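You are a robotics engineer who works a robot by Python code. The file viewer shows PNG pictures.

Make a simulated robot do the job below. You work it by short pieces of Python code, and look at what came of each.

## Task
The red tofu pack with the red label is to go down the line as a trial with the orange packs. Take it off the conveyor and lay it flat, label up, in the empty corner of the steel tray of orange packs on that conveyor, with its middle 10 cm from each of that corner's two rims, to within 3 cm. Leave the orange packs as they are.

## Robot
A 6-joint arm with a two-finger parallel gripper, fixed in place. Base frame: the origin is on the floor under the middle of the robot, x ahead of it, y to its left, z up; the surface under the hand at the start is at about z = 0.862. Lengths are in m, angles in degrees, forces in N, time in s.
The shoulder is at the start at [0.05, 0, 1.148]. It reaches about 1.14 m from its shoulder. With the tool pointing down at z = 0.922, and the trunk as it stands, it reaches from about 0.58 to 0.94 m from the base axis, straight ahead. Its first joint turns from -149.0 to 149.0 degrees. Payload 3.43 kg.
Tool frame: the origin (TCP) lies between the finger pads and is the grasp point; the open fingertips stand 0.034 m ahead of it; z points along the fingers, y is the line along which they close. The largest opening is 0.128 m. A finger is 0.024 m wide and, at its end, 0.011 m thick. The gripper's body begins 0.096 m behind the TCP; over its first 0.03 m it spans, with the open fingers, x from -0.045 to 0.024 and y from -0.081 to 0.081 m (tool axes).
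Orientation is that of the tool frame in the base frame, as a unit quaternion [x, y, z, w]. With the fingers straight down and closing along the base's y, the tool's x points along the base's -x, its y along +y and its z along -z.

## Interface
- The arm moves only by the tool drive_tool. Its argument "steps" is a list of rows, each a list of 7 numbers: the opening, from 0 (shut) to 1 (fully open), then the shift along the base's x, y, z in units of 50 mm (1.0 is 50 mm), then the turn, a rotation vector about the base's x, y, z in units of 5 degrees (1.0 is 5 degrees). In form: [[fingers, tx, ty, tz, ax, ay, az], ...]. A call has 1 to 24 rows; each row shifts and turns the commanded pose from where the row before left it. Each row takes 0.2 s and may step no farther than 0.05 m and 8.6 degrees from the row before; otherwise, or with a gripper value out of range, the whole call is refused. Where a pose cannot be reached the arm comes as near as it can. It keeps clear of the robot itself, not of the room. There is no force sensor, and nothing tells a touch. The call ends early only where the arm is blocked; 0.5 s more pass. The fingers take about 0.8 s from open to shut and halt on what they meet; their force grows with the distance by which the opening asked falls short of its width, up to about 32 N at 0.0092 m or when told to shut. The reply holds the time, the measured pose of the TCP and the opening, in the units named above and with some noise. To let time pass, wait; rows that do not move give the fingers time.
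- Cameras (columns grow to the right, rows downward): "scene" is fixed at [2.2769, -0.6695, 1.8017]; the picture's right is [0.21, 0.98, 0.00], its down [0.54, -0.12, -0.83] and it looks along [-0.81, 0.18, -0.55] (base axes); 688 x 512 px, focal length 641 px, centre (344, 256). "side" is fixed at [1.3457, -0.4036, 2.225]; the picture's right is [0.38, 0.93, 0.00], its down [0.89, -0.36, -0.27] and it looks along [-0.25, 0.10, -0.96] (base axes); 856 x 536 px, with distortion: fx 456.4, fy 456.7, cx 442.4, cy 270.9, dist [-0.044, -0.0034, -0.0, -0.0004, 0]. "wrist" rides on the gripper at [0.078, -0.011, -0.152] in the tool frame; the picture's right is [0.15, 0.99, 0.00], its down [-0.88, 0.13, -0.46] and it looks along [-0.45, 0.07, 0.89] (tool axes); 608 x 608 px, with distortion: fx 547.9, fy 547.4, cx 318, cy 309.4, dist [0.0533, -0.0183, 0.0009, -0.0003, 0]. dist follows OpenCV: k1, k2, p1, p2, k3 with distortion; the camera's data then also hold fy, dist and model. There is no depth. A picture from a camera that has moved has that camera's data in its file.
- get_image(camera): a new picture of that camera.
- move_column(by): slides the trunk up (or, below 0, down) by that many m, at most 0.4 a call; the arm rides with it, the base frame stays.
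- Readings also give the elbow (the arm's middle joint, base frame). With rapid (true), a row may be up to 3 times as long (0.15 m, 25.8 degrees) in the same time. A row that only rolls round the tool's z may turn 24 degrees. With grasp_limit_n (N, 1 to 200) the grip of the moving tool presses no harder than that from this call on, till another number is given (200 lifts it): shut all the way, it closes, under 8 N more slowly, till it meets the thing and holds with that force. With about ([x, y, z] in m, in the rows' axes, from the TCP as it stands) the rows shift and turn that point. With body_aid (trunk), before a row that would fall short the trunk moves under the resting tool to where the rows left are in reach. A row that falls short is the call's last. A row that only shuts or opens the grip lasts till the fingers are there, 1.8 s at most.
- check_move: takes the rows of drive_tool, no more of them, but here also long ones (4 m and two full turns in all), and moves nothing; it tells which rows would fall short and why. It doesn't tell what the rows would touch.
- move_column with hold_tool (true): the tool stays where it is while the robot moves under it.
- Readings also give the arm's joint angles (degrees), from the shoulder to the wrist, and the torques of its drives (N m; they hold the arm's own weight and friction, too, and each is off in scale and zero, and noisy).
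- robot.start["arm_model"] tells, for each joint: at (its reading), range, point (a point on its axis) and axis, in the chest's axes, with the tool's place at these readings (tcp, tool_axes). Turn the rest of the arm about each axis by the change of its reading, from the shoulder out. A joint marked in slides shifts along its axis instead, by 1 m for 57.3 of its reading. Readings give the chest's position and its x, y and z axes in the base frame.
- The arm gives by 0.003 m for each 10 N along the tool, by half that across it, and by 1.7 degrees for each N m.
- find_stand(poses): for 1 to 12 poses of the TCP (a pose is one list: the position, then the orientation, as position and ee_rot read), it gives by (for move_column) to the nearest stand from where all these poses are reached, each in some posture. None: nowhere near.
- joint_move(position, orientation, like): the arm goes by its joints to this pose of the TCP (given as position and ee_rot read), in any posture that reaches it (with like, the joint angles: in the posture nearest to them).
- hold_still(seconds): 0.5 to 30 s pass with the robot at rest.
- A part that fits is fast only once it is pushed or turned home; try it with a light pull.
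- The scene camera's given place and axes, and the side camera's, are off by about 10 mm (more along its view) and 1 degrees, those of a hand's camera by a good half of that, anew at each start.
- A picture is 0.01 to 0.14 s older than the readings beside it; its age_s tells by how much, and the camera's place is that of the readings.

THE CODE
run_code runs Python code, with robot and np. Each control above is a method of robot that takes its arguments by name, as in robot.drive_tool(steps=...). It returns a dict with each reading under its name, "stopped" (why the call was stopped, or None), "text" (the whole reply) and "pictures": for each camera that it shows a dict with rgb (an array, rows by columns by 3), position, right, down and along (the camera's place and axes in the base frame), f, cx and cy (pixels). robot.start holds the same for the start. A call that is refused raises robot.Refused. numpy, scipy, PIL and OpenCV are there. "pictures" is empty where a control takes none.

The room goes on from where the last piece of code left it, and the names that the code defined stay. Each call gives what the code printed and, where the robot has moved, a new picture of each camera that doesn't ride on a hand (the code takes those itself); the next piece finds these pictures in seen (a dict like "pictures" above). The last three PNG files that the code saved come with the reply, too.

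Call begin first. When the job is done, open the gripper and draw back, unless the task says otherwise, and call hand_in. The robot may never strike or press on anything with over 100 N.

Request:
begin()

```text
The code runs in /workdir/runs/start0.
time: 0.0
position: [0.7367, 0.3659, 1.0848]
ee_rot: [0.001, 1.0, 0.0, 0.0]
gripper_width: 0.128
joint angles: [-28.0, 103.3, 0.0, 16.0, 0.0, -103.3, 28.0]
joint torques: [-0.71, 27.02, -0.52, 5.22, -0.03, -0.04, -0.03]
elbow: [0.6505, 0.3196, 1.3062]
trunk travel left (down, up): [-0.623, 0.087]
chest position: [0.0009, -0.0003, 1.1485]
chest axes: [[1.0, -0.0002, 0.0001], [0.0002, 1.0, 0.0], [-0.0001, 0.0, 1.0]]
at 0 s; pictures: scene, side
```

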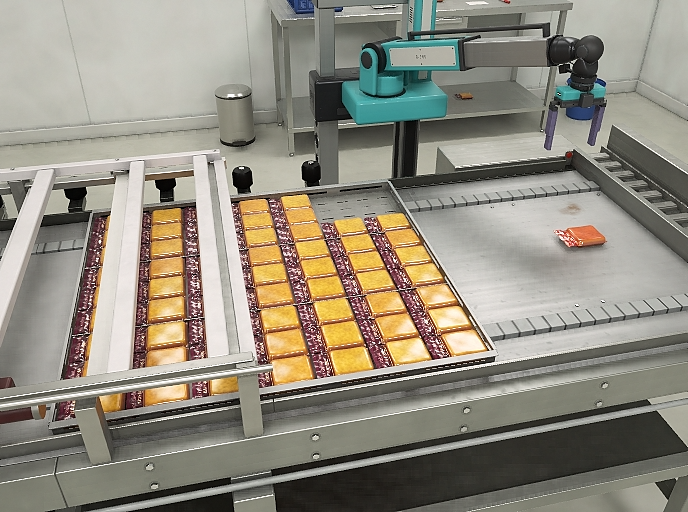

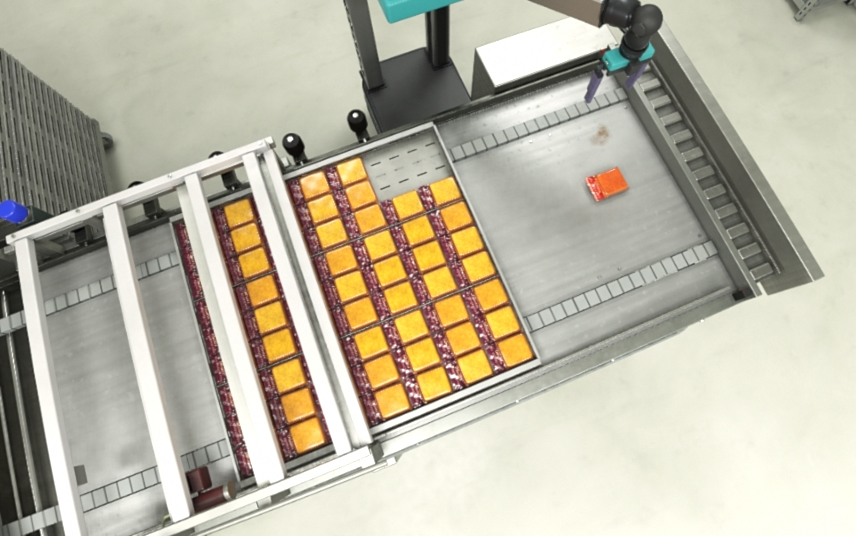

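```python
import cv2, json
from PIL import Image
for k,v in robot.start.items():
    if k!='pictures': print(k,':',v)
for k,p in robot.start['pictures'].items():
    print(k,{a:b for a,b in p.items() if a!='rgb'})
r=robot.get_image(camera='wrist')
w=r['pictures']['wrist']
print({a:b for a,b in w.items() if a!='rgb'})
Image.fromarray(w['rgb']).save('w0.png')
def crop(p,box,s,name):
    im=Image.fromarray(p['rgb']).crop(box); im=im.resize((im.width*s,im.height*s),Image.BICUBIC); im.save(name)
crop(robot.start['pictures']['scene'],(280,150,688,330),3,'c1.png')
crop(robot.start['pictures']['side'],(330,90,680,260),3,'c2.png')
```

```text
stopped : None
text : time: 0.0
position: [0.7367, 0.3659, 1.0848]
ee_rot: [0.001, 1.0, 0.0, 0.0]
gripper_width: 0.128
joint angles: [-28.0, 103.3, 0.0, 16.0, 0.0, -103.3, 28.0]
joint torques: [-0.71, 27.02, -0.52, 5.22, -0.03, -0.04, -0.03]
elbow: [0.6505, 0.3196, 1.3062]
trunk travel left (down, up): [-0.623, 0.087]
chest position: [0.0009, -0.0003, 1.1485]
chest axes: [[1.0, -0.0002, 0.0001], [0.0002, 1.0, 0.0], [-0.0001, 0.0, 1.0]]
time : 0.0
position : [0.7367, 0.3659, 1.0848]
ee_rot : [0.001, 1.0, 0.0, 0.0]
gripper_width : 0.128
joint angles : [-28.0, 103.3, 0.0, 16.0, 0.0, -103.3, 28.0]
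joint torques : [-0.71, 27.02, -0.52, 5.22, -0.03, -0.04, -0.03]
elbow : [0.6505, 0.3196, 1.3062]
trunk travel left (down, up) : [-0.623, 0.087]
chest position : [0.0009, -0.0003, 1.1485]
chest axes : [[1.0, -0.0002, 0.0001], [0.0002, 1.0, 0.0], [-0.0001, 0.0, 1.0]]
arm_model : {'at': [-28.02, 103.28, 0.0, 15.97, 0.0, -103.29, 28.03], 'range': [[-147.0, 147.0], [38.0, 138.0], [0.0, 0.0], [0.0, 22.0], [-164.0, 164.0], [-115.0, 115.0], [-172.0, 172.0]], 'point': [[0.0501, 0.0, -0.1298], [0.0501, -0.0001, 0.0002], [0.3938, 0.1828, 0.0921], [0.6504, 0.3194, 0.1607], [0.6504, 0.3194, 0.1607], [0.7363, 0.3651, 0.1837], [0.7363, 0.3651, 0.1187]], 'axis': [[-0.0001, 0.0, -1.0], [0.4697, -0.8828, -0.0001], [0.0, 0.0, 0.0], [0.8592, 0.4571, 0.2297], [0.8592, 0.4571, 0.2297], [0.4697, -0.8828, 0.0], [-0.0001, 0.0, -1.0]], 'slides': [False, False, False, True, False, False, False], 'tcp': [0.7363, 0.3651, -0.0623], 'tool_axes': [[-1.0, 0.0002, 0.0001], [0.0002, 1.0, 0.0], [-0.0001, 0.0, -1.0]]}
scene {'position': array([ 2.2769, -0.6695,  1.8017]), 'right': array([0.2132, 0.977 , 0.    ]), 'down': array([ 0.5422, -0.1183, -0.8319]), 'along': array([-0.8128,  0.1773, -0.5549]), 'f': 640.9, 'cx': 344.0, 'cy': 256.0, 'age_s': 0.027}
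wrist {'position': array([0.659 , 0.3545, 1.2389]), 'right': array([-1.448e-01,  9.895e-01, -6.000e-04]), 'down': array([0.8808, 0.1292, 0.4556]), 'along': array([ 0.451 ,  0.0655, -0.8902]), 'f': 547.9, 'cx': 318.0, 'cy': 309.4, 'fy': 547.4, 'dist': array([ 0.0533, -0.0183,  0.0009, -0.0003,  0.    ]), 'model': 'radial', 'age_s': 0.056}
side {'position': array([ 1.3457, -0.4036,  2.225 ]), 'right': array([0.3757, 0.9267, 0.    ]), 'down': array([ 0.892 , -0.3616, -0.2711]), 'along': array([-0.2513,  0.1019, -0.9625]), 'f': 456.4, 'cx': 442.4, 'cy': 270.9, 'fy': 456.7, 'dist': array([-0.044 , -0.0034, -0.    , -0.0004,  0.    ]), 'model': 'radial', 'age_s': 0.046}
{'position': array([0.659 , 0.3545, 1.2389]), 'right': array([-1.448e-01,  9.895e-01, -6.000e-04]), 'down': array([0.8808, 0.1292, 0.4556]), 'along': array([ 0.451 ,  0.0655, -0.8902]), 'f': 547.9, 'cx': 318.0, 'cy': 309.4, 'fy': 547.4, 'dist': array([ 0.0533, -0.0183,  0.0009, -0.0003,  0.    ]), 'model': 'radial', 'age_s': 0.056}
at 0 s; pictures: w0.png, c1.png, c2.png
```

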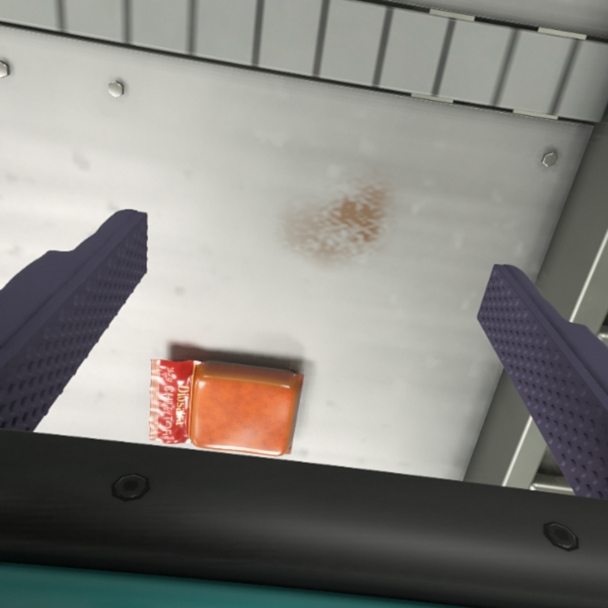

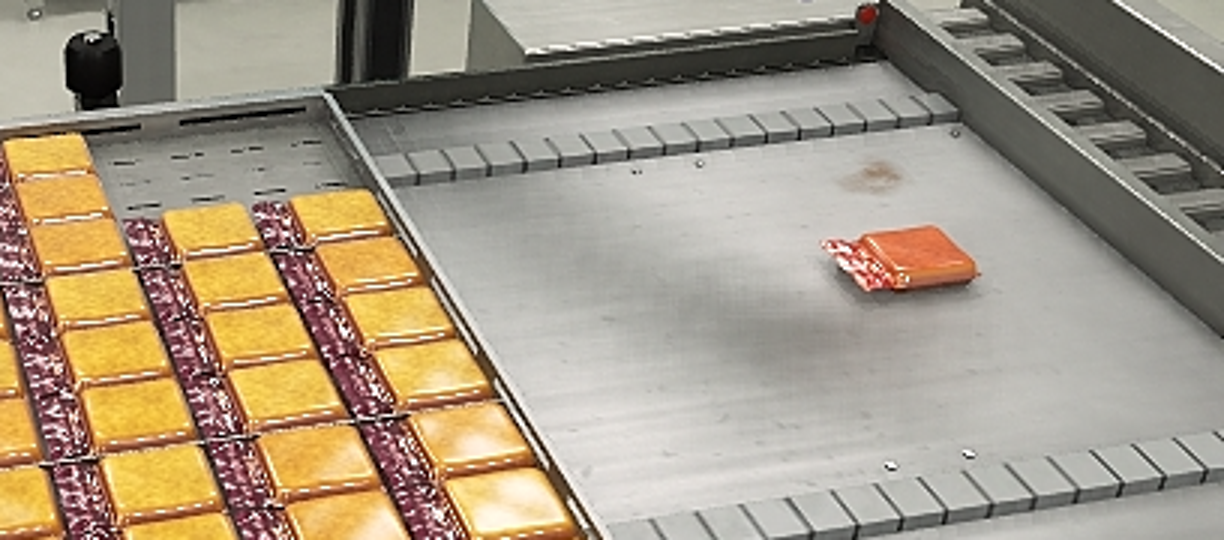

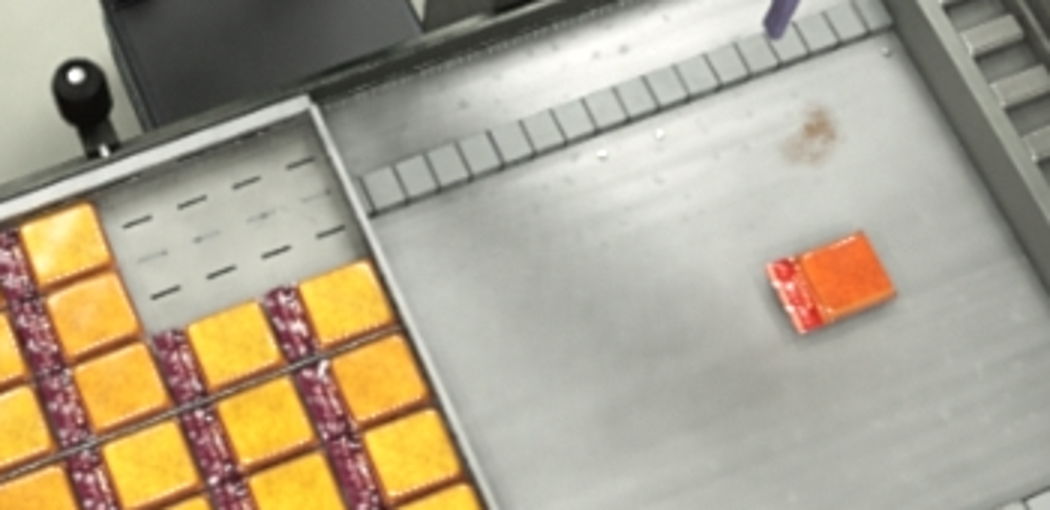

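```python
from scipy.spatial.transform import Rotation as Rot
def Kd(p):
    K=np.array([[p['f'],0,p['cx']],[0,p.get('fy',p['f']),p['cy']],[0,0,1.]])
    return K, np.array(p.get('dist',np.zeros(5)),float)
def Rm(p): return np.array([p['right'],p['down'],p['along']],float)
def ray(p,uv):
    K,d=Kd(p)
    n=cv2.undistortPoints(np.array([[uv]],float),K,d)[0,0]
    v=Rm(p).T@np.array([n[0],n[1],1.]); return np.array(p['position'],float), v/np.linalg.norm(v)
def onz(p,uv,z):
    o,v=ray(p,uv); return o+v*(z-o[2])/v[2]
def proj(p,X):
    K,d=Kd(p); Xc=(np.atleast_2d(X)-p['position'])@Rm(p).T
    return cv2.projectPoints(Xc,np.zeros(3),np.zeros(3),K,d)[0][:,0]
def tri(obs):
    A=np.zeros((3,3));b=np.zeros(3)
    for p,uv in obs:
        o,v=ray(p,uv);M=np.eye(3)-np.outer(v,v);A+=M;b+=M@o
    X=np.linalg.solve(A,b)
    return X,[np.round(proj(p,X)[0]-uv,1) for p,uv in obs]
S0=robot.start['pictures']['scene'];D0=robot.start['pictures']['side'];W0=w
np.set_printoptions(precision=4,suppress=True)
c1=lambda u,v:(280+u/3-.33,150+v/3-.33); c2=lambda u,v:(330+u/3-.33,90+v/3-.33)
print('pack',tri([(S0,c1(915,250)),(D0,c2(848,274)),(W0,(246,412))]))
print('bolt',tri([(S0,c1(955,133)),(D0,c2(887,52)),(W0,(549,159))]))
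print('bolt',tri([(S0,c1(700,163)),(D0,c2(660,133)),(W0,(116,88))]))
print('tray corner',tri([(S0,c1(326,92)),(D0,c2(310,98))]))
print('tray corner2',tri([(S0,(496,354)),(D0,(540,361))]))
for uv in [(150,360),(150,441),(194,362),(191,446),(304,373),(291,455)]: print(uv,onz(W0,uv,.88))
crop(W0,(130,330,330,470),5,'c1.png')
```

```text
pack (array([0.93  , 0.3371, 0.8802]), [array([ 9.4, -6.7]), array([-7.1,  5.6]), array([  1.8, -11.5])])
bolt (array([0.7012, 0.5174, 0.8661]), [array([ 8.6, -7. ]), array([-6.8,  8.3]), array([  7.3, -20.6])])
bolt (array([0.6981, 0.2319, 0.8592]), [array([ 8.3, -6.2]), array([-5.6,  8.2]), array([ -0.9, -25.1])])
tray corner (array([ 0.4706, -0.1058,  0.8432]), [array([ 6.2, -0.2]), array([-5.8,  0.8])])
tray corner2 (array([ 1.3479, -0.1148,  0.8669]), [array([ 8.6, -0.7]), array([-6.2,  0.4])])
(150, 360) [0.9027 0.2596 0.88  ]
(150, 441) [0.9828 0.2605 0.88  ]
(194, 362) [0.8998 0.2929 0.88  ]
(191, 446) [0.9835 0.2943 0.88  ]
(304, 373) [0.8977 0.3782 0.88  ]
(291, 455) [0.9814 0.3784 0.88  ]
at 0 s; pictures: c1.png
```

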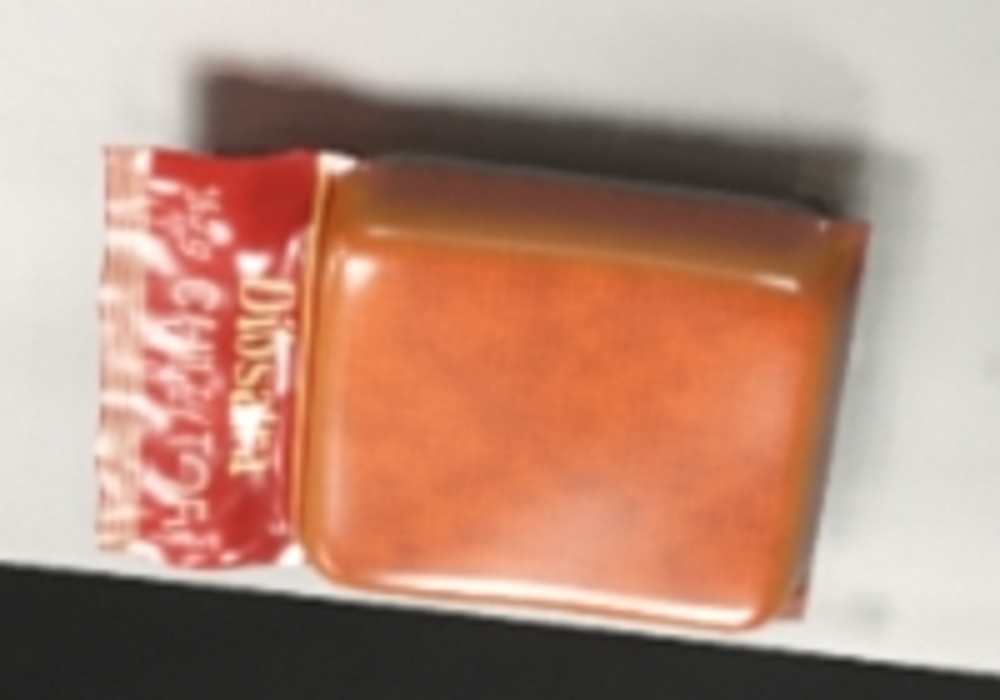

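```python
print('knob1',tri([(S0,(311,163)),(D0,(356,117))]))
print('knob2',tri([(S0,(242,168)),(D0,(291,141))]))
print('frame',tri([(S0,(219,151)),(D0,(271,138))]))
state={'r':robot.start,'g':1.0}
def cur():
    r=state['r']; return np.array(r['position']),Rot.from_quat(r['ee_rot'])
R_down=Rot.from_quat([0,1,0,0])
def ori(yaw=0,lean=(0,0,0)):
    return Rot.from_rotvec(np.radians(lean))*Rot.from_euler('z',yaw,degrees=True)*R_down
def rows_to(P,R,g=None,step=0.03,astep=6,frm=None):
    p0,R0=frm if frm else cur()
    g=state['g'] if g is None else g
    d=np.array(P)-p0; rv=np.degrees((R*R0.inv()).as_rotvec())
    n=int(max(1,np.ceil(np.linalg.norm(d)/step),np.ceil(np.linalg.norm(rv)/astep)))
    return [[g,*map(float,d/n/0.05),*map(float,rv/n/5)] for _ in range(n)]
def show(r):
    print('t',r['time'],'pos',r['position'],'q',r['ee_rot'],'w',r['gripper_width'],'j',r['joint angles'],'tq',r['joint torques'],'stop',r['stopped'])
def go(P,R,g=None,step=0.03,astep=6,**kw):
    rows=rows_to(P,R,g,step,astep)
    if g is not None: state['g']=g
    for i in range(0,len(rows),24):
        r=robot.drive_tool(steps=rows[i:i+24],**kw); state['r']=r
        if r['stopped']: print(r['text']); break
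    show(r); return r
shots=[]
def snap(name=None):
    r=robot.get_image(camera='wrist'); p=r['pictures']['wrist']
    h=robot.hold_still(seconds=0.5); state['r']=h
    r=robot.get_image(camera='wrist'); p=r['pictures']['wrist']
    p['tcp']=np.array(h['position']);p['q']=np.array(h['ee_rot'])
    shots.append(p)
    if name: Image.fromarray(p['rgb']).save(name)
    return p
for P,R in [((0.85,0.33,1.05),ori(0)),((0.85,0.33,1.05),ori(90)),((0.85,0.33,1.05),ori(-90)),((0.94,0.335,0.885),ori(90)),((0.94,0.335,0.885),ori(-90))]:
    rows=rows_to(P,R,step=1,astep=100)
    print(P,robot.check_move(steps=rows)['text'])
```

```text
knob1 (array([ 0.3779, -0.3476,  0.8846]), [array([5.6, 0.4]), array([-5.4,  0.6])])
knob2 (array([ 0.389 , -0.5762,  0.8941]), [array([4.9, 0.8]), array([-4.9,  0.4])])
frame (array([ 0.3995, -0.6335,  0.9613]), [array([7.9, 1.4]), array([-8.1,  0.8])])
(0.85, 0.33, 1.05) every row is in reach
(0.85, 0.33, 1.05) every row is in reach
(0.85, 0.33, 1.05) every row is in reach
(0.94, 0.335, 0.885) would fall short: row 1 (row 1: joint 3 at its end (1 is at the shoulder); short by 0.086 m and 27.0 degrees; no clear posture reaches the last pose from here; with body_aid the robot looks for a place from which the rows are in reach)
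(0.94, 0.335, 0.885) would fall short: row 1 (row 1: joint 3 at its end (1 is at the shoulder); short by 0.086 m and 27.0 degrees; no clear posture reaches the last pose from here; with body_aid the robot looks for a place from which the rows are in reach)
at 0 s; pictures: scene, side
```

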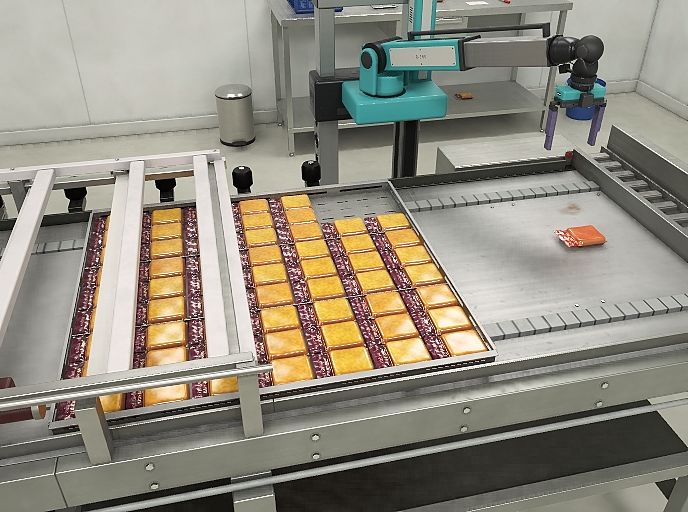

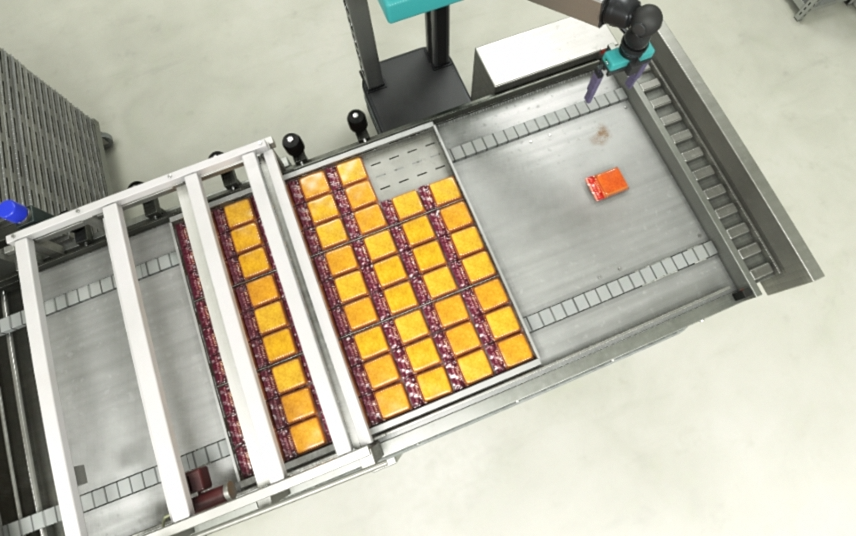

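```python
p=snap()
go((0.85,0.33,1.05),ori(0)); snap('w1.png')
go((0.85,0.30,1.05),ori(-45)); snap('w2.png')
go((0.85,0.33,1.05),ori(-90)); snap('w3.png')
```

```text
t 2.0 pos [0.8524, 0.3292, 1.0512] q [0.001, 1.0, 0.0, -0.001] w 0.128 j [-22.3, 99.8, 0.0, 20.7, 0.1, -99.9, 22.3] tq [-0.63, 30.25, -0.64, 3.38, -0.09, 0.09, 0.0] stop None
t 4.5 pos [0.8479, 0.2994, 1.0486] q [0.382, 0.924, 0.0, 0.001] w 0.128 j [-20.7, 99.8, 0.0, 19.7, -0.1, -99.7, 65.7] tq [-0.85, 29.7, -0.05, 3.76, -0.08, 0.03, -0.02] stop None
t 7.0 pos [0.8495, 0.3298, 1.051] q [0.708, 0.706, -0.001, 0.0] w 0.128 j [-22.5, 99.8, 0.0, 20.5, 0.0, -99.8, 112.6] tq [-1.05, 30.5, -0.51, 3.52, -0.09, 0.0, 0.01] stop None
at 8 s; pictures: scene, side, w1.png, w2.png, w3.png
```

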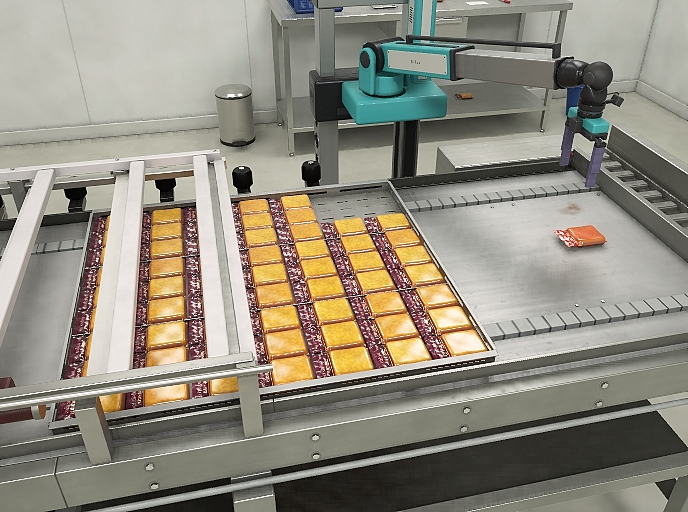

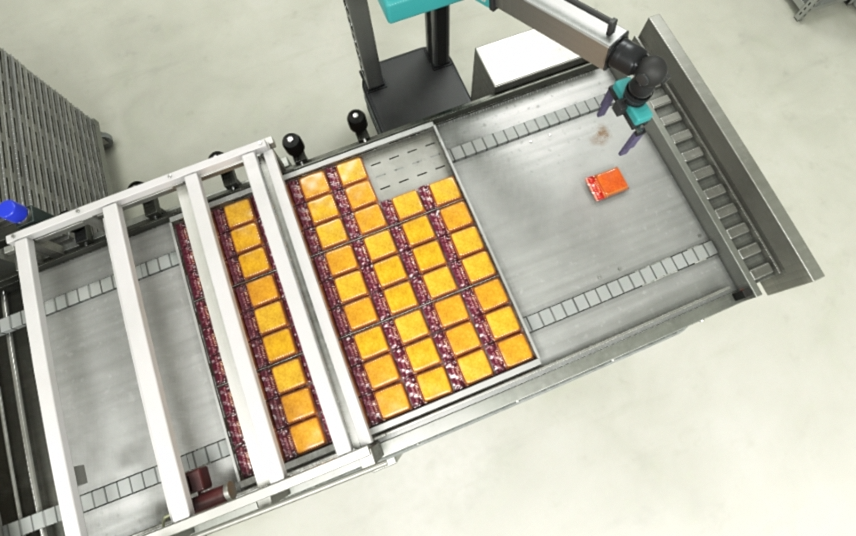

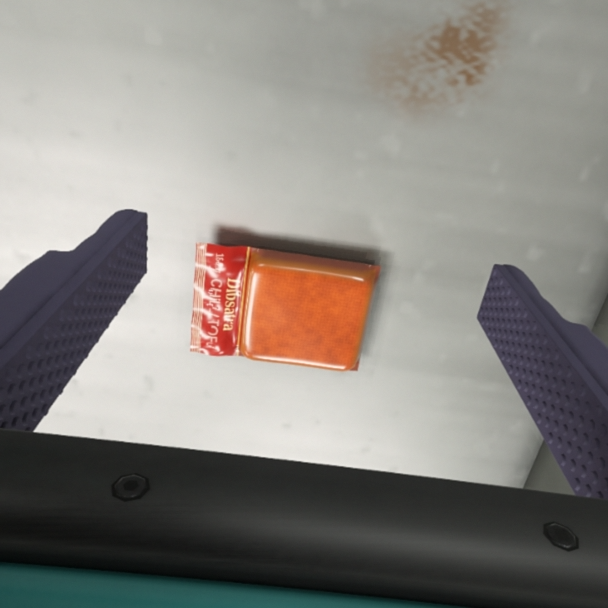

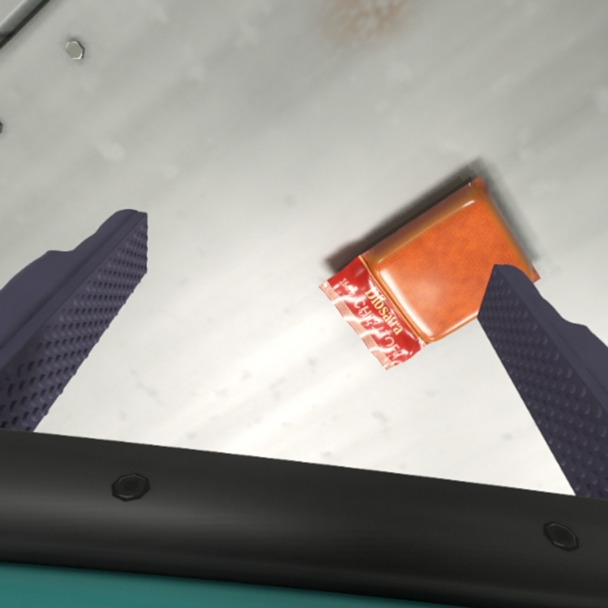

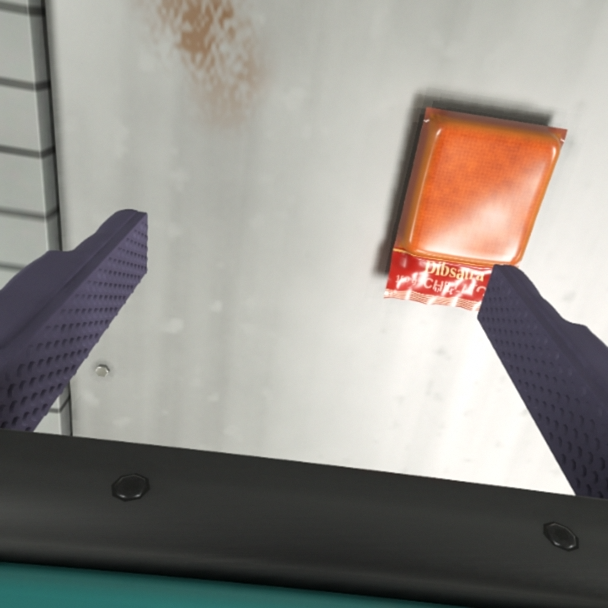

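```python
go((0.60,-0.10,1.08),ori(-90)); snap('w4.png')
go((0.58,-0.20,1.08),ori(-90)); snap('w5.png')
go((0.56,-0.20,1.08),ori(-20)); snap('w6.png')
```

```text
t 11.5 pos [0.5965, -0.0986, 1.0804] q [0.708, 0.707, 0.001, 0.0] w 0.128 j [10.3, 107.9, 0.0, 3.6, 0.2, -107.8, 79.7] tq [-0.68, 19.61, -0.24, 7.53, -0.13, -0.08, 0.11] stop None
t 13.2 pos [0.5811, -0.2007, 1.0804] q [0.707, 0.707, 0.002, -0.001] w 0.128 j [20.8, 107.5, 0.0, 4.4, 0.2, -107.5, 69.2] tq [0.44, 20.29, -0.71, 7.82, -0.15, 0.09, 0.02] stop None
t 15.0 pos [0.5745, -0.2005, 1.08] q [0.532, 0.847, 0.001, 0.001] w 0.128 j [21.0, 107.6, 0.0, 3.9, 0.2, -107.5, 43.3] tq [-0.52, 20.88, -0.48, 7.51, -0.03, 0.04, -0.01] stop None
at 15 s; pictures: scene, side, w4.png, w5.png, w6.png
```

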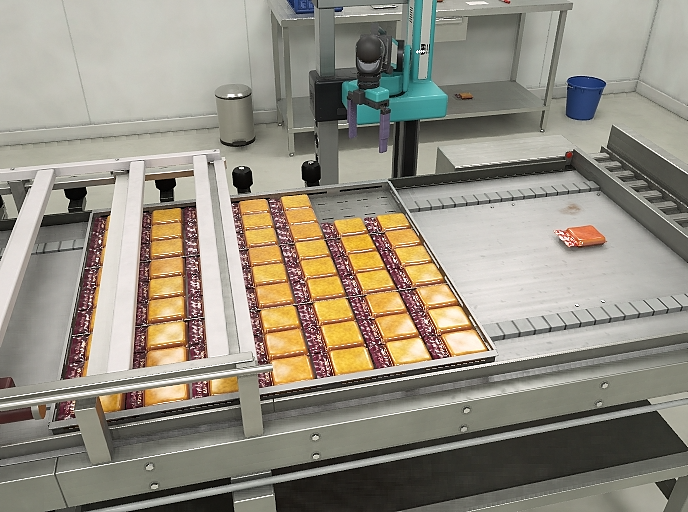

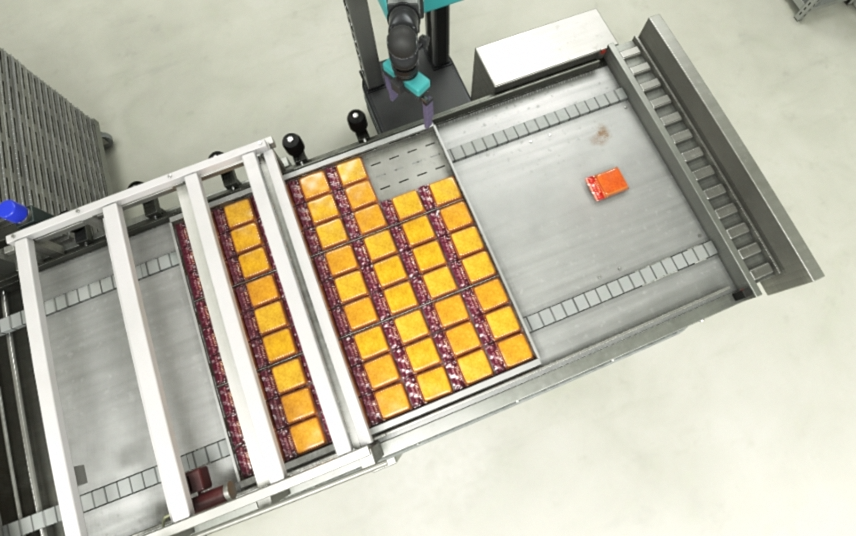

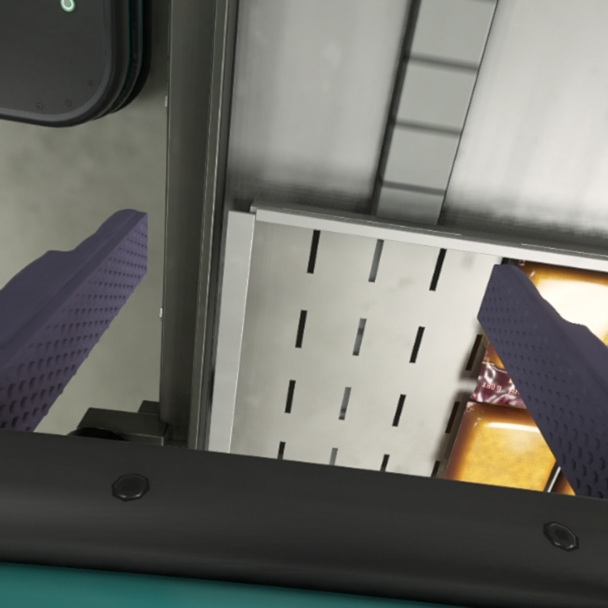

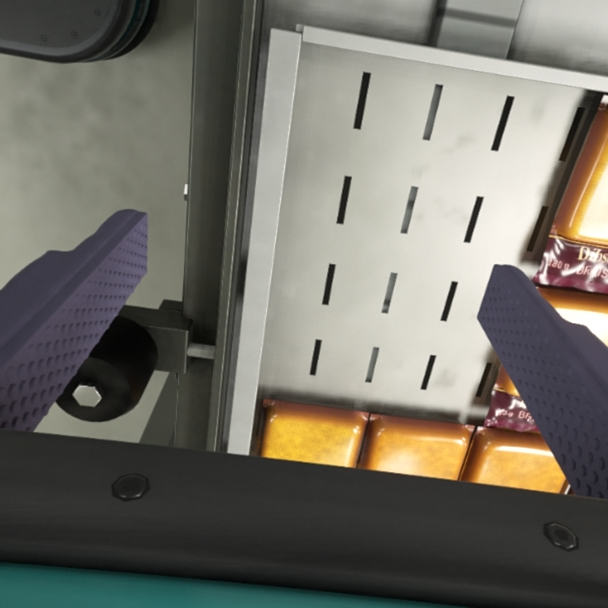

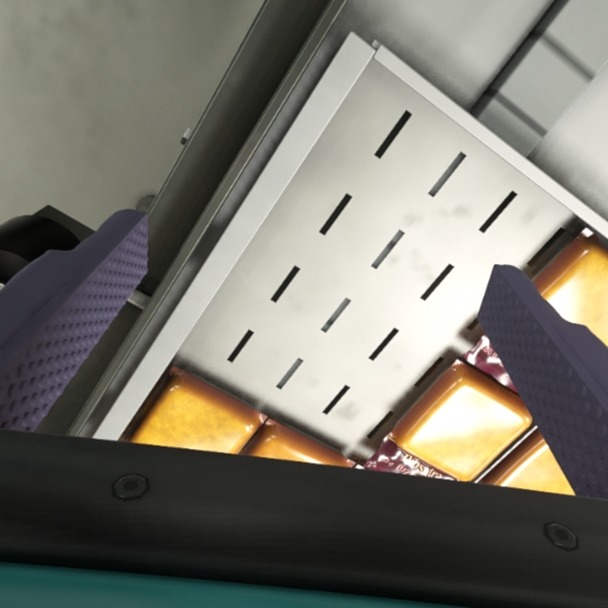

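```python
print(robot.check_move(steps=rows_to((0.56,-0.20,1.08),ori(-20)))['text'])
print(robot.check_move(steps=rows_to((0.60,-0.20,1.08),ori(-20)))['text'])
print(state['r']['text'])
for i,p in enumerate(shots): print(i,p['tcp'],p['position'],p['along'])
def zoom(p,pts,name,h=14,s=8):
    tiles=[]
    for (u,v) in pts:
        u0,v0=int(round(u))-h,int(round(v))-h
        im=Image.fromarray(p['rgb']).crop((u0,v0,u0+2*h+1,v0+2*h+1)).resize(((2*h+1)*s,)*2,Image.BICUBIC)
        a=np.array(im); cv2.drawMarker(a,(int((u-u0+.5)*s),int((v-v0+.5)*s)),(0,255,0),cv2.MARKER_CROSS,14,1)
        tiles.append(a)
    return np.hstack(tiles)
obs={
 'A':{0:(150,360),1:(196,243),2:(319,286),3:(384,297)},
 'B':{0:(150,441),1:(190,351),2:(387,370)},
 'C':{0:(304,374),1:(379,265),2:(482,177),3:(426,107)},
 'D':{0:(291,454),1:(358,371),2:(539,279),3:(567,129)},
 'bolt':{0:(116,88),2:(75,49),3:(102,370)},
}
rowsim=[]
for k,o in obs.items():
    t=[zoom(shots[i],[uv],'') for i,uv in o.items()]
    while len(t)<4:t.append(np.zeros_like(t[0]))
    rowsim.append(np.hstack(t))
Image.fromarray(np.vstack(rowsim)).save('z.png')
```

```text
would fall short: row 1, 2, 3, 4, 5, 6, 7, 8 (row 1: the arm would meet the robot's body; short by 0.002 m and 6.0 degrees; the last pose is in reach with the trunk moved by 0.05 m; with body_aid the robot looks for a place from which the rows are in reach)
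would fall short: row 1, 2, 3, 4, 5, 6, 7, 8 (row 1: the arm would meet the robot's body; short by 0.003 m and 6.0 degrees; the last pose is in reach with the trunk moved by 0.05 m; with body_aid the robot looks for a place from which the rows are in reach)
time: 15.5
position: [0.5745, -0.2006, 1.0801]
ee_rot: [0.533, 0.846, 0.001, 0.0]
gripper_width: 0.128
joint angles: [21.0, 107.6, 0.0, 3.9, 0.1, -107.5, 43.4]
joint torques: [-1.26, 19.33, -0.42, 7.12, 0.01, 0.03, 0.07]
elbow: [0.4856, -0.1652, 1.2962]
trunk travel left (down, up): [-0.623, 0.087]
chest position: [0.0009, -0.0003, 1.1485]
chest axes: [[1.0, -0.0001, 0.0001], [0.0001, 1.0, 0.0], [-0.0001, 0.0, 1.0]]
0 [0.7367 0.3659 1.0847] [0.6591 0.3545 1.2389] [ 0.4509  0.0654 -0.8902]
1 [0.8524 0.3291 1.0513] [0.7737 0.3194 1.2051] [ 0.4515  0.0667 -0.8898]
2 [0.8481 0.2996 1.0486] [0.7843 0.3485 1.2016] [ 0.3681 -0.2706 -0.8896]
3 [0.8495 0.3296 1.051 ] [0.8371 0.4078 1.2038] [ 0.0668 -0.4488 -0.8911]
4 [ 0.5965 -0.0985  1.0804] [ 0.5853 -0.0207  1.2349] [ 0.0659 -0.4489 -0.8911]
5 [ 0.5811 -0.2012  1.0803] [ 0.5691 -0.1235  1.2329] [ 0.0661 -0.4493 -0.891 ]
6 [ 0.5745 -0.2006  1.0801] [ 0.5292 -0.1353  1.2321] [ 0.2564 -0.3755 -0.8906]
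at 15 s; pictures: scene, side, z.png
```

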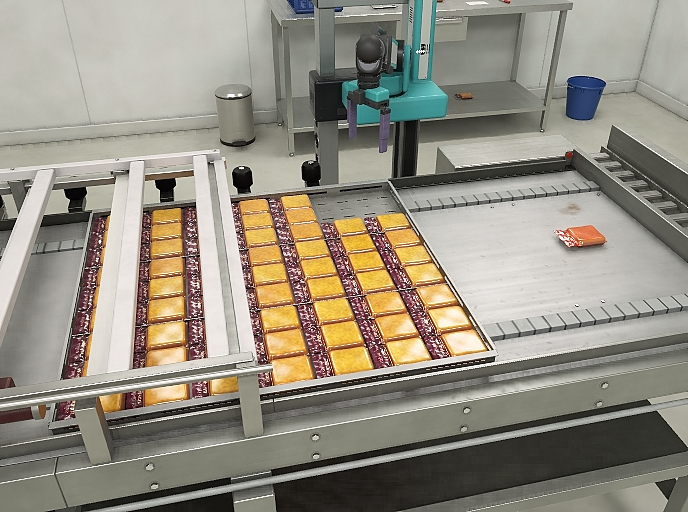

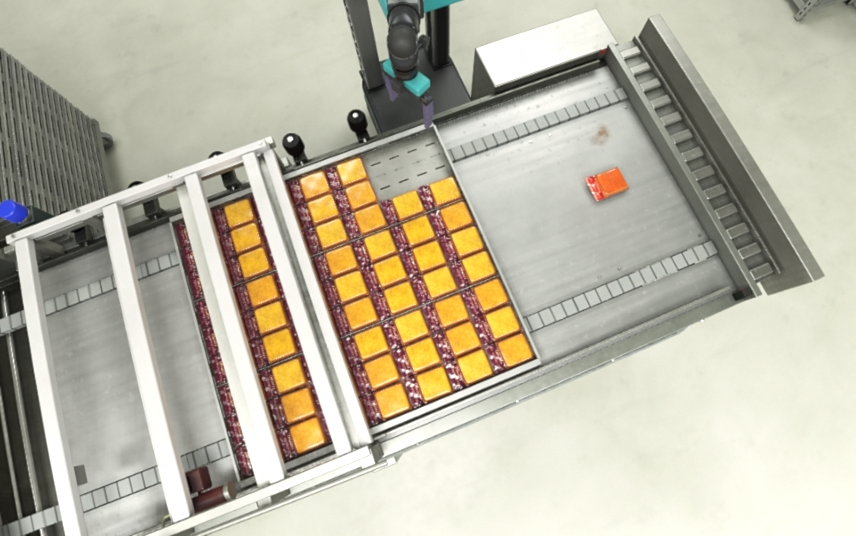

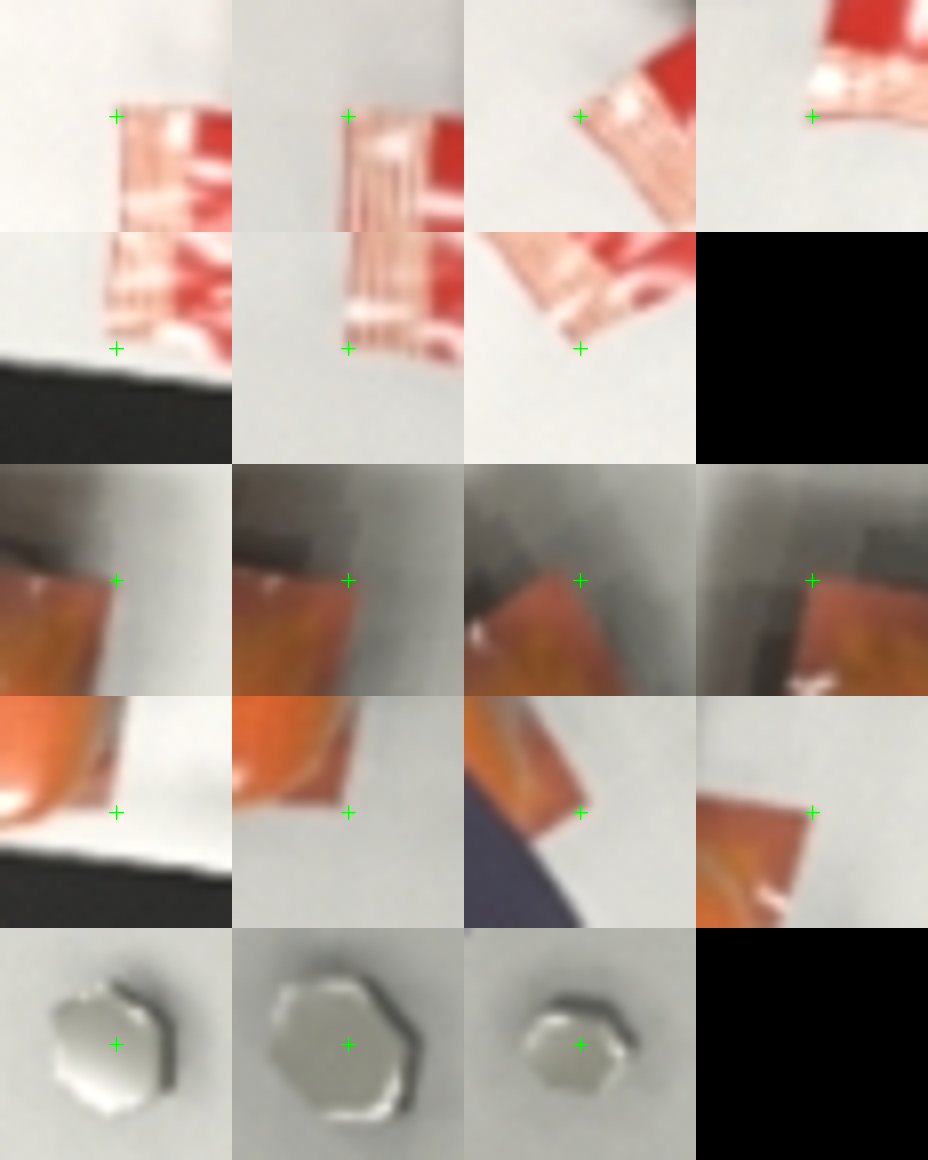

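```python
from scipy.optimize import least_squares
obs={
 'A':{0:(151,358.5),1:(195.5,241.7),2:(318.5,286),3:(383.5,297.2)},
 'B':{0:(148.7,439.5),1:(189.5,350.3),2:(386.7,369.7)},
 'C':{0:(303.8,374.2),1:(380.3,265.7),2:(479.5,175),3:(426.2,106.3)},
 'D':{0:(290,453.3),1:(357.2,370.5),2:(540.3,277.7),3:(567,129.2)},
 'bolt':{0:(114.7,88.7),2:(73.8,49.5),3:(101.2,370.8)},
}
def cen(p,uv,thr=None):
    g=cv2.cvtColor(p['rgb'],cv2.COLOR_RGB2GRAY).astype(float)
    u,v=uv; h=36; sub=g[v-h:v+h+1,u-h:u+h+1]
    t=(np.median(sub)+sub[h-2:h+3,h-2:h+3].min())/2
    n,lab=cv2.connectedComponents((sub<t).astype(np.uint8))
    l=lab[h,h]; assert l>0,uv
    yy,xx=np.nonzero(lab==l); return (u-h+xx.mean(),v-h+yy.mean())
sl={'s11':{4:(314,251),5:(362,100),6:(393,133)},'s12':{4:(301,329),5:(344,200),6:(335,214)},'s13':{4:(290,396),5:(329,284),6:(285,284)},'s14':{5:(315,357),6:(240,346)},
    's31':{4:(438,269),5:(503,123),6:(498,211)},'s32':{4:(417,344),5:(474,219),6:(437,282)},'s33':{4:(399,410),5:(449,301),6:(384,344)},'s34':{5:(429,372),6:(336,399)}}
for k,o in sl.items(): obs[k]={i:cen(shots[i],uv) for i,uv in o.items()}
obs['rimout']={4:(229,211),5:(271.5,29),6:(352,32)}
obs['rimin']={4:(255,220),5:(301,41),6:(373.5,57)}
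def corr(p,x):
    q=dict(p); R=Rm(p); Rn=Rot.from_rotvec(x[:3]).as_matrix()@R
    q['right'],q['down'],q['along']=Rn; q['position']=np.array(p['position'])+R.T@x[3:6]; return q
keys=list(obs)
X0=np.array([tri([(shots[i],uv) for i,uv in obs[k].items()])[0] for k in keys])
def res(x):
    X=x[6:].reshape(-1,3); r=[]
    cams=[corr(p,x) for p in shots]
    for k,Xk in zip(keys,X):
        for i,uv in obs[k].items(): r+=list((proj(cams[i],Xk)[0]-uv)/0.7)
    r+=list(x[:3]/np.radians(0.6))+list(x[3:6]/0.005)
    return np.array(r)
s=least_squares(res,np.r_[np.zeros(6),X0.ravel()])
HE=s.x[:6]; print(np.degrees(HE[:3]),HE[3:],np.sqrt(np.mean(s.fun**2)))
cov=np.linalg.inv(s.jac.T@s.jac); sd=np.sqrt(np.diag(cov)); print(np.degrees(sd[:3]),sd[3:6])
PT={}
for k,a,b,c in zip(keys,X0,s.x[6:].reshape(-1,3),sd[6:].reshape(-1,3)): print(k,a,b,c); PT[k]=b
for pp in [shots[0],corr(shots[0],HE)]:
    Rt=Rot.from_quat(shots[0]['q'])
    print(proj(pp,shots[0]['tcp']+Rt.apply([[x,y,0.034] for y in(-.064,.064) for x in (-.012,.012)])))
```

```text
[-3.9071 -9.9542 -2.8663] [-0.084   0.0153  0.0076] 6.262146690454774
[0.1885 0.14   0.1176] [0.001  0.0025 0.0045]
A [0.903  0.2603 0.8792] [0.9112 0.2426 0.8189] [0.0008 0.0004 0.0055]
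B [0.9885 0.2585 0.8722] [1.021  0.2454 0.7876] [0.0027 0.0005 0.0068]
C [0.9034 0.3788 0.875 ] [0.9135 0.3826 0.8164] [0.0007 0.0005 0.0055]
D [0.9848 0.378  0.8761] [1.0151 0.3853 0.8149] [0.0013 0.0007 0.0057]
bolt [0.7238 0.2399 0.9257] [0.7104 0.2277 0.9291] [0.0005 0.0004 0.0051]
s11 [ 0.6016 -0.1575  0.8745] [ 0.5889 -0.1547  0.8542] [0.0006 0.0004 0.0053]
s12 [ 0.6011 -0.2199  0.8748] [ 0.5922 -0.2225  0.8426] [0.0006 0.0006 0.0055]
s13 [ 0.6004 -0.2818  0.8759] [ 0.5946 -0.2903  0.8347] [0.0007 0.0009 0.0056]
s14 [ 0.5989 -0.3403  0.8822] [ 0.5947 -0.3552  0.8322] [0.0021 0.0032 0.0089]
s31 [ 0.6909 -0.1583  0.8731] [ 0.6827 -0.1529  0.8691] [0.0009 0.0004 0.0053]
s32 [ 0.6901 -0.2209  0.874 ] [ 0.6862 -0.2204  0.8592] [0.0011 0.0006 0.0055]
s33 [ 0.6895 -0.2833  0.8741] [ 0.6886 -0.2876  0.8513] [0.0012 0.0009 0.0056]
s34 [ 0.6856 -0.3409  0.8819] [ 0.6918 -0.3554  0.8409] [0.0039 0.0033 0.0089]
rimout [ 0.5456 -0.1272  0.907 ] [ 0.5234 -0.1275  0.8808] [0.0004 0.0003 0.0052]
rimin [ 0.5618 -0.1303  0.9076] [ 0.5409 -0.1306  0.8836] [0.0004 0.0003 0.0052]
[[143.0838 272.4425]
 [143.1371 210.2003]
 [477.4603 317.2953]
 [495.7983 260.192 ]]
[[272.6133 266.3358]
 [282.4412 200.8186]
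 [579.3183 300.2277]
 [600.6732 244.2728]]
at 15 s; pictures: none, as the robot has not moved
```

```python
for i,uv in obs['bolt'].items(): print(i,onz(shots[i],uv,0.865))
print(onz(shots[0],(2,69),.865),onz(shots[2],(0,127),.865))
for k in keys: print(k,tri([(shots[i],uv) for i,uv in obs[k].items()]))
bolt=obs.pop('bolt')
def BA():
    global keys,HE,PT
    keys=list(obs)
    X0=np.array([tri([(shots[i],uv) for i,uv in obs[k].items()])[0] for k in keys])
    s=least_squares(res,np.r_[np.zeros(6),X0.ravel()])
    HE=s.x[:6]; print(np.degrees(HE[:3]),HE[3:],np.sqrt(np.mean(s.fun**2)))
    cov=np.linalg.inv(s.jac.T@s.jac); sd=np.sqrt(np.diag(cov)); print(np.degrees(sd[:3]),sd[3:6])
    PT={}
    for k,a,b,c in zip(keys,X0,s.x[6:].reshape(-1,3),sd[6:].reshape(-1,3)): print(k,a,b,c); PT[k]=b
    for pp in [shots[0],corr(shots[0],HE)]:
        Rt=Rot.from_quat(shots[0]['q'])
        print(proj(pp,shots[0]['tcp']+Rt.apply([[x,y,0.034] for y in(-.064,.064) for x in (-.012,.012)])))
BA()
```

```text
0 [0.7126 0.2329 0.865 ]
2 [0.7154 0.2339 0.865 ]
3 [0.7135 0.1644 0.865 ]
[0.712  0.1656 0.865 ] [0.7182 0.1688 0.865 ]
A (array([0.903 , 0.2603, 0.8792]), [array([0.3, 1.3]), array([-0.9, -0.2]), array([-1.7, -0.9]), array([ 0.7, -1. ])])
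B (array([0.9885, 0.2585, 0.8722]), [array([1.4, 0.2]), array([-1. ,  0.3]), array([-0.9, -0.1])])
C (array([0.9034, 0.3788, 0.875 ]), [array([0.3, 1.3]), array([-1. , -0.5]), array([-1.3, -0.8]), array([ 0.7, -1.2])])
D (array([0.9848, 0.378 , 0.8761]), [array([0.4, 1.4]), array([-1.2, -0.6]), array([-1. , -0.8]), array([ 0.4, -1.3])])
bolt (array([0.7238, 0.2399, 0.9257]), [array([-23.2,  35.3]), array([-29.3,  13.1]), array([-23. , -48.9])])
s11 (array([ 0.6016, -0.1575,  0.8745]), [array([-0.5,  0.2]), array([ 1.3, -0.6]), array([-0.8,  0. ])])
s12 (array([ 0.6011, -0.2199,  0.8748]), [array([-0.5,  0.1]), array([ 1.1, -0.6]), array([-0.6,  0.1])])
s13 (array([ 0.6004, -0.2818,  0.8759]), [array([-0.5,  0. ]), array([ 0.9, -0.3]), array([-0.4,  0.2])])
s14 (array([ 0.5989, -0.3403,  0.8822]), [array([-0. , -0.3]), array([-0.1,  0.2])])
s31 (array([ 0.6909, -0.1583,  0.8731]), [array([-0.8, -0. ]), array([ 1.8, -0.4]), array([-0.7,  0. ])])
s32 (array([ 0.6901, -0.2209,  0.874 ]), [array([-0.8, -0.1]), array([ 1.4, -0.3]), array([-0.6,  0.1])])
s33 (array([ 0.6895, -0.2833,  0.8741]), [array([-0.7, -0.2]), array([ 1.2, -0.2]), array([-0.4,  0.1])])
s34 (array([ 0.6856, -0.3409,  0.8819]), [array([ 0. , -0.1]), array([ 0., -0.])])
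rimout (array([ 0.5456, -0.1272,  0.907 ]), [array([-0.1,  0.6]), array([ 1.6, -1.5]), array([-1.6, -0.1])])
rimin (array([ 0.5618, -0.1303,  0.9076]), [array([-0.3,  0.6]), array([ 2. , -1.5]), array([-1.8, -0.2])])
[ 0.219  -0.389  -0.1161] [-0.0032 -0.0014 -0.0032] 0.9508578265548278
[0.2524 0.2251 0.1593] [0.0016 0.0026 0.0045]
A [0.903  0.2603 0.8792] [0.9028 0.2596 0.8792] [0.0006 0.0006 0.0055]
B [0.9885 0.2585 0.8722] [0.9883 0.258  0.8733] [0.0024 0.001  0.0066]
C [0.9034 0.3788 0.875 ] [0.9029 0.3792 0.876 ] [0.0006 0.0004 0.0055]
D [0.9848 0.378  0.8761] [0.9851 0.3785 0.8769] [0.0012 0.0004 0.0058]
s11 [ 0.6016 -0.1575  0.8745] [ 0.6007 -0.1567  0.8759] [0.0004 0.0005 0.0054]
s12 [ 0.6011 -0.2199  0.8748] [ 0.6003 -0.2193  0.8764] [0.0004 0.0007 0.0056]
s13 [ 0.6004 -0.2818  0.8759] [ 0.5997 -0.2814  0.8776] [0.0005 0.0012 0.0058]
s14 [ 0.5989 -0.3403  0.8822] [ 0.5986 -0.3418  0.8808] [0.0011 0.0038 0.0082]
s31 [ 0.6909 -0.1583  0.8731] [ 0.6904 -0.1574  0.8751] [0.0007 0.0006 0.0054]
s32 [ 0.6901 -0.2209  0.874 ] [ 0.6896 -0.2202  0.8761] [0.0008 0.0008 0.0056]
s33 [ 0.6895 -0.2833  0.8741] [ 0.6891 -0.2828  0.8764] [0.0009 0.0012 0.0058]
s34 [ 0.6856 -0.3409  0.8819] [ 0.6868 -0.343   0.8802] [0.0026 0.004  0.0085]
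rimout [ 0.5456 -0.1272  0.907 ] [ 0.5443 -0.1263  0.908 ] [0.0004 0.0004 0.0052]
rimin [ 0.5618 -0.1303  0.9076] [ 0.5606 -0.1295  0.9087] [0.0004 0.0004 0.0052]
[[143.0838 272.4425]
 [143.1371 210.2003]
 [477.4603 317.2953]
 [495.7983 260.192 ]]
[[150.171  274.7598]
 [150.6691 213.6126]
 [479.2245 318.1658]
 [497.4638 262.1965]]
at 15 s; pictures: none, as the robot has not moved
```

```python
def gori(th,ph,yaw=0): return Rot.from_euler('z',yaw,degrees=True)*Rot.from_euler('y',-ph,degrees=True)*Rot.from_euler('x',th,degrees=True)*ori(-90)
go((0.62,-0.15,1.08),ori(-90))
go((0.84,0.20,1.05),ori(-90))
for th,ph in [(30,4.5),(30,4),(35,3.5),(35,3),(40,2.5),(40,2),(45,1.5)]:
    R=gori(th,ph); d=R.apply([0,0,1]); tip=np.array([0.9445,0.340,0.875]); P=tip-0.034*d
    pre=P-0.12*d
    rows=rows_to(pre,R,step=.05,astep=8)+rows_to(P,R,frm=(pre,R))
    print(th,ph,P,np.linalg.norm(P-.246*d-[.05,0,1.1485]),robot.check_move(steps=rows)['text'])
```

```text
t 16.9 pos [0.6198, -0.1515, 1.0789] q [0.707, 0.707, -0.005, -0.001] w 0.128 j [14.6, 106.6, 0.0, 5.6, -0.4, -106.9, 75.2] tq [-0.63, 21.27, -0.6, 6.05, -0.13, -0.05, 0.04] stop None
t 20.1 pos [0.8398, 0.2, 1.0483] q [0.707, 0.707, 0.0, 0.002] w 0.128 j [-14.3, 100.2, 0.0, 17.7, -0.1, -100.1, 104.3] tq [-0.26, 28.82, -0.52, 3.74, 0.0, 0.08, 0.05] stop None
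30 4.5 [0.9422 0.323  0.9044] 0.8985903619593444 every row is in reach
30 4 [0.9424 0.323  0.9044] 0.9006409592338412 every row is in reach
35 3.5 [0.9428 0.3205 0.9028] 0.89969228334318 every row is in reach
35 3 [0.943  0.3205 0.9028] 0.9016424821478207 would fall short: row 10 (row 10: joint 3 at its end (1 is at the shoulder); short by 0.012 m and 0.0 degrees; no clear posture reaches the last pose from here; it does with the tool turned by [22.0, -17.0, -11.0] degrees about the base axes; with body_aid the robot looks for a place from which the rows are in reach)
40 2.5 [0.9434 0.3181 0.901 ] 0.9014389086196394 would fall short: row 11 (row 11: joint 3 at its end (1 is at the shoulder); short by 0.013 m and 0.0 degrees; no clear posture reaches the last pose from here; it does with the tool turned by [22.0, -16.0, -13.0] degrees about the base axes; with body_aid the robot looks for a place from which the rows are in reach)
40 2 [0.9436 0.3181 0.901 ] 0.9032707048890969 would fall short: row 11 (row 11: joint 3 at its end (1 is at the shoulder); short by 0.023 m and 0.0 degrees; no clear posture reaches the last pose from here; it does with the tool turned by [22.0, -16.0, -13.0] degrees about the base axes; with body_aid the robot looks for a place from which the rows are in reach)
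45 1.5 [0.9439 0.316  0.899 ] 0.9037499810167924 would fall short: row 11 (row 11: joint 3 at its end (1 is at the shoulder); short by 0.025 m and 0.0 degrees; no clear posture reaches the last pose from here; it does with the tool turned by [22.0, -15.0, -14.0] degrees about the base axes; with body_aid the robot looks for a place from which the rows are in reach)
at 20 s; pictures: scene, side
```

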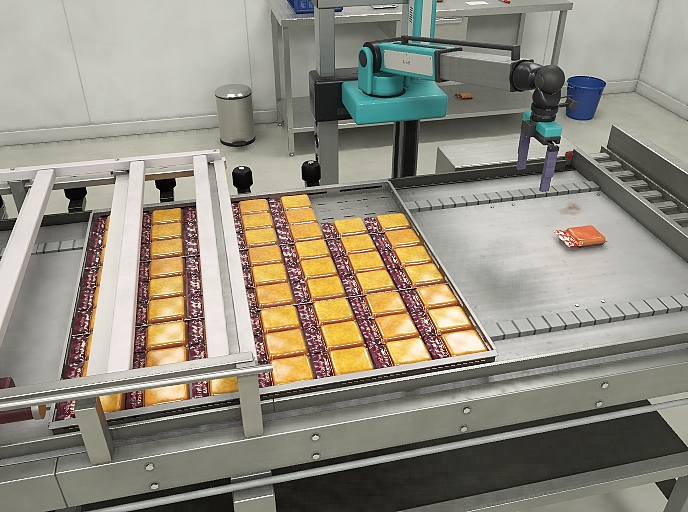

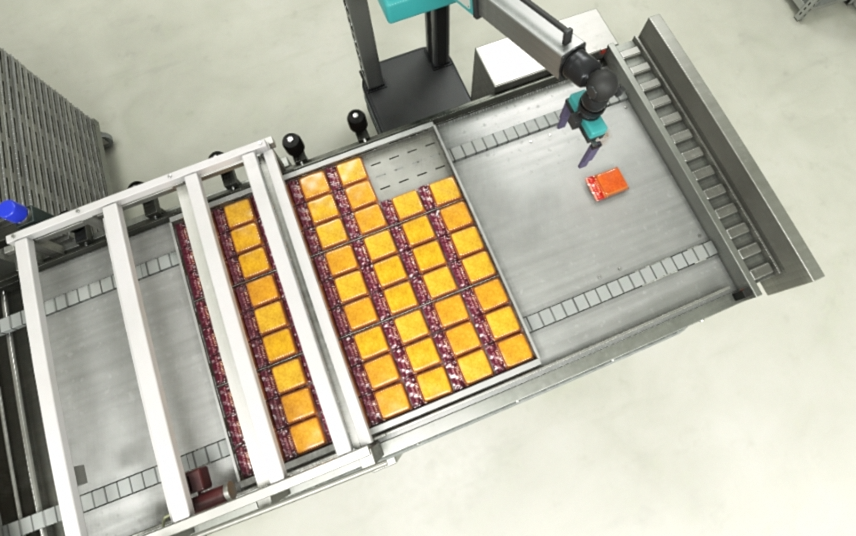

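```python
Rg=gori(35,3.5); dg=Rg.apply([0,0,1]); tip=np.array([0.9445,0.340,0.875]); Pg=tip-0.034*dg
go(Pg-0.13*dg+[-0.01,0,0.02],Rg); snap('w7.png')
go(Pg-0.07*dg,Rg,step=0.015); snap('w8.png'); show(state['r'])
print(Pg-0.07*dg,Rg.as_quat())
```

```text
t 21.8 pos [0.9279, 0.2491, 1.0317] q [0.667, 0.68, 0.237, -0.192] w 0.128 j [-7.0, 95.5, 0.0, 20.3, 34.7, -87.3, 96.7] tq [-0.83, 29.48, -0.74, 1.79, 0.64, 0.26, 0.07] stop None
t 24.0 pos [0.9389, 0.2798, 0.9598] q [0.669, 0.68, 0.23, -0.194] w 0.128 j [-9.0, 90.9, 0.0, 21.1, 34.3, -83.0, 96.2] tq [-0.53, 29.92, -0.31, -0.81, 0.7, 0.23, -0.02] stop None
t 24.5 pos [0.9387, 0.2796, 0.9595] q [0.669, 0.68, 0.23, -0.194] w 0.128 j [-9.0, 90.8, 0.0, 21.0, 34.3, -82.9, 96.2] tq [-0.98, 31.14, -0.52, -1.02, 0.75, 0.09, -0.06] stop None
[0.9393 0.2803 0.96  ] [ 0.6676  0.6806  0.2331 -0.1919]
at 25 s; pictures: scene, side, w7.png, w8.png
```

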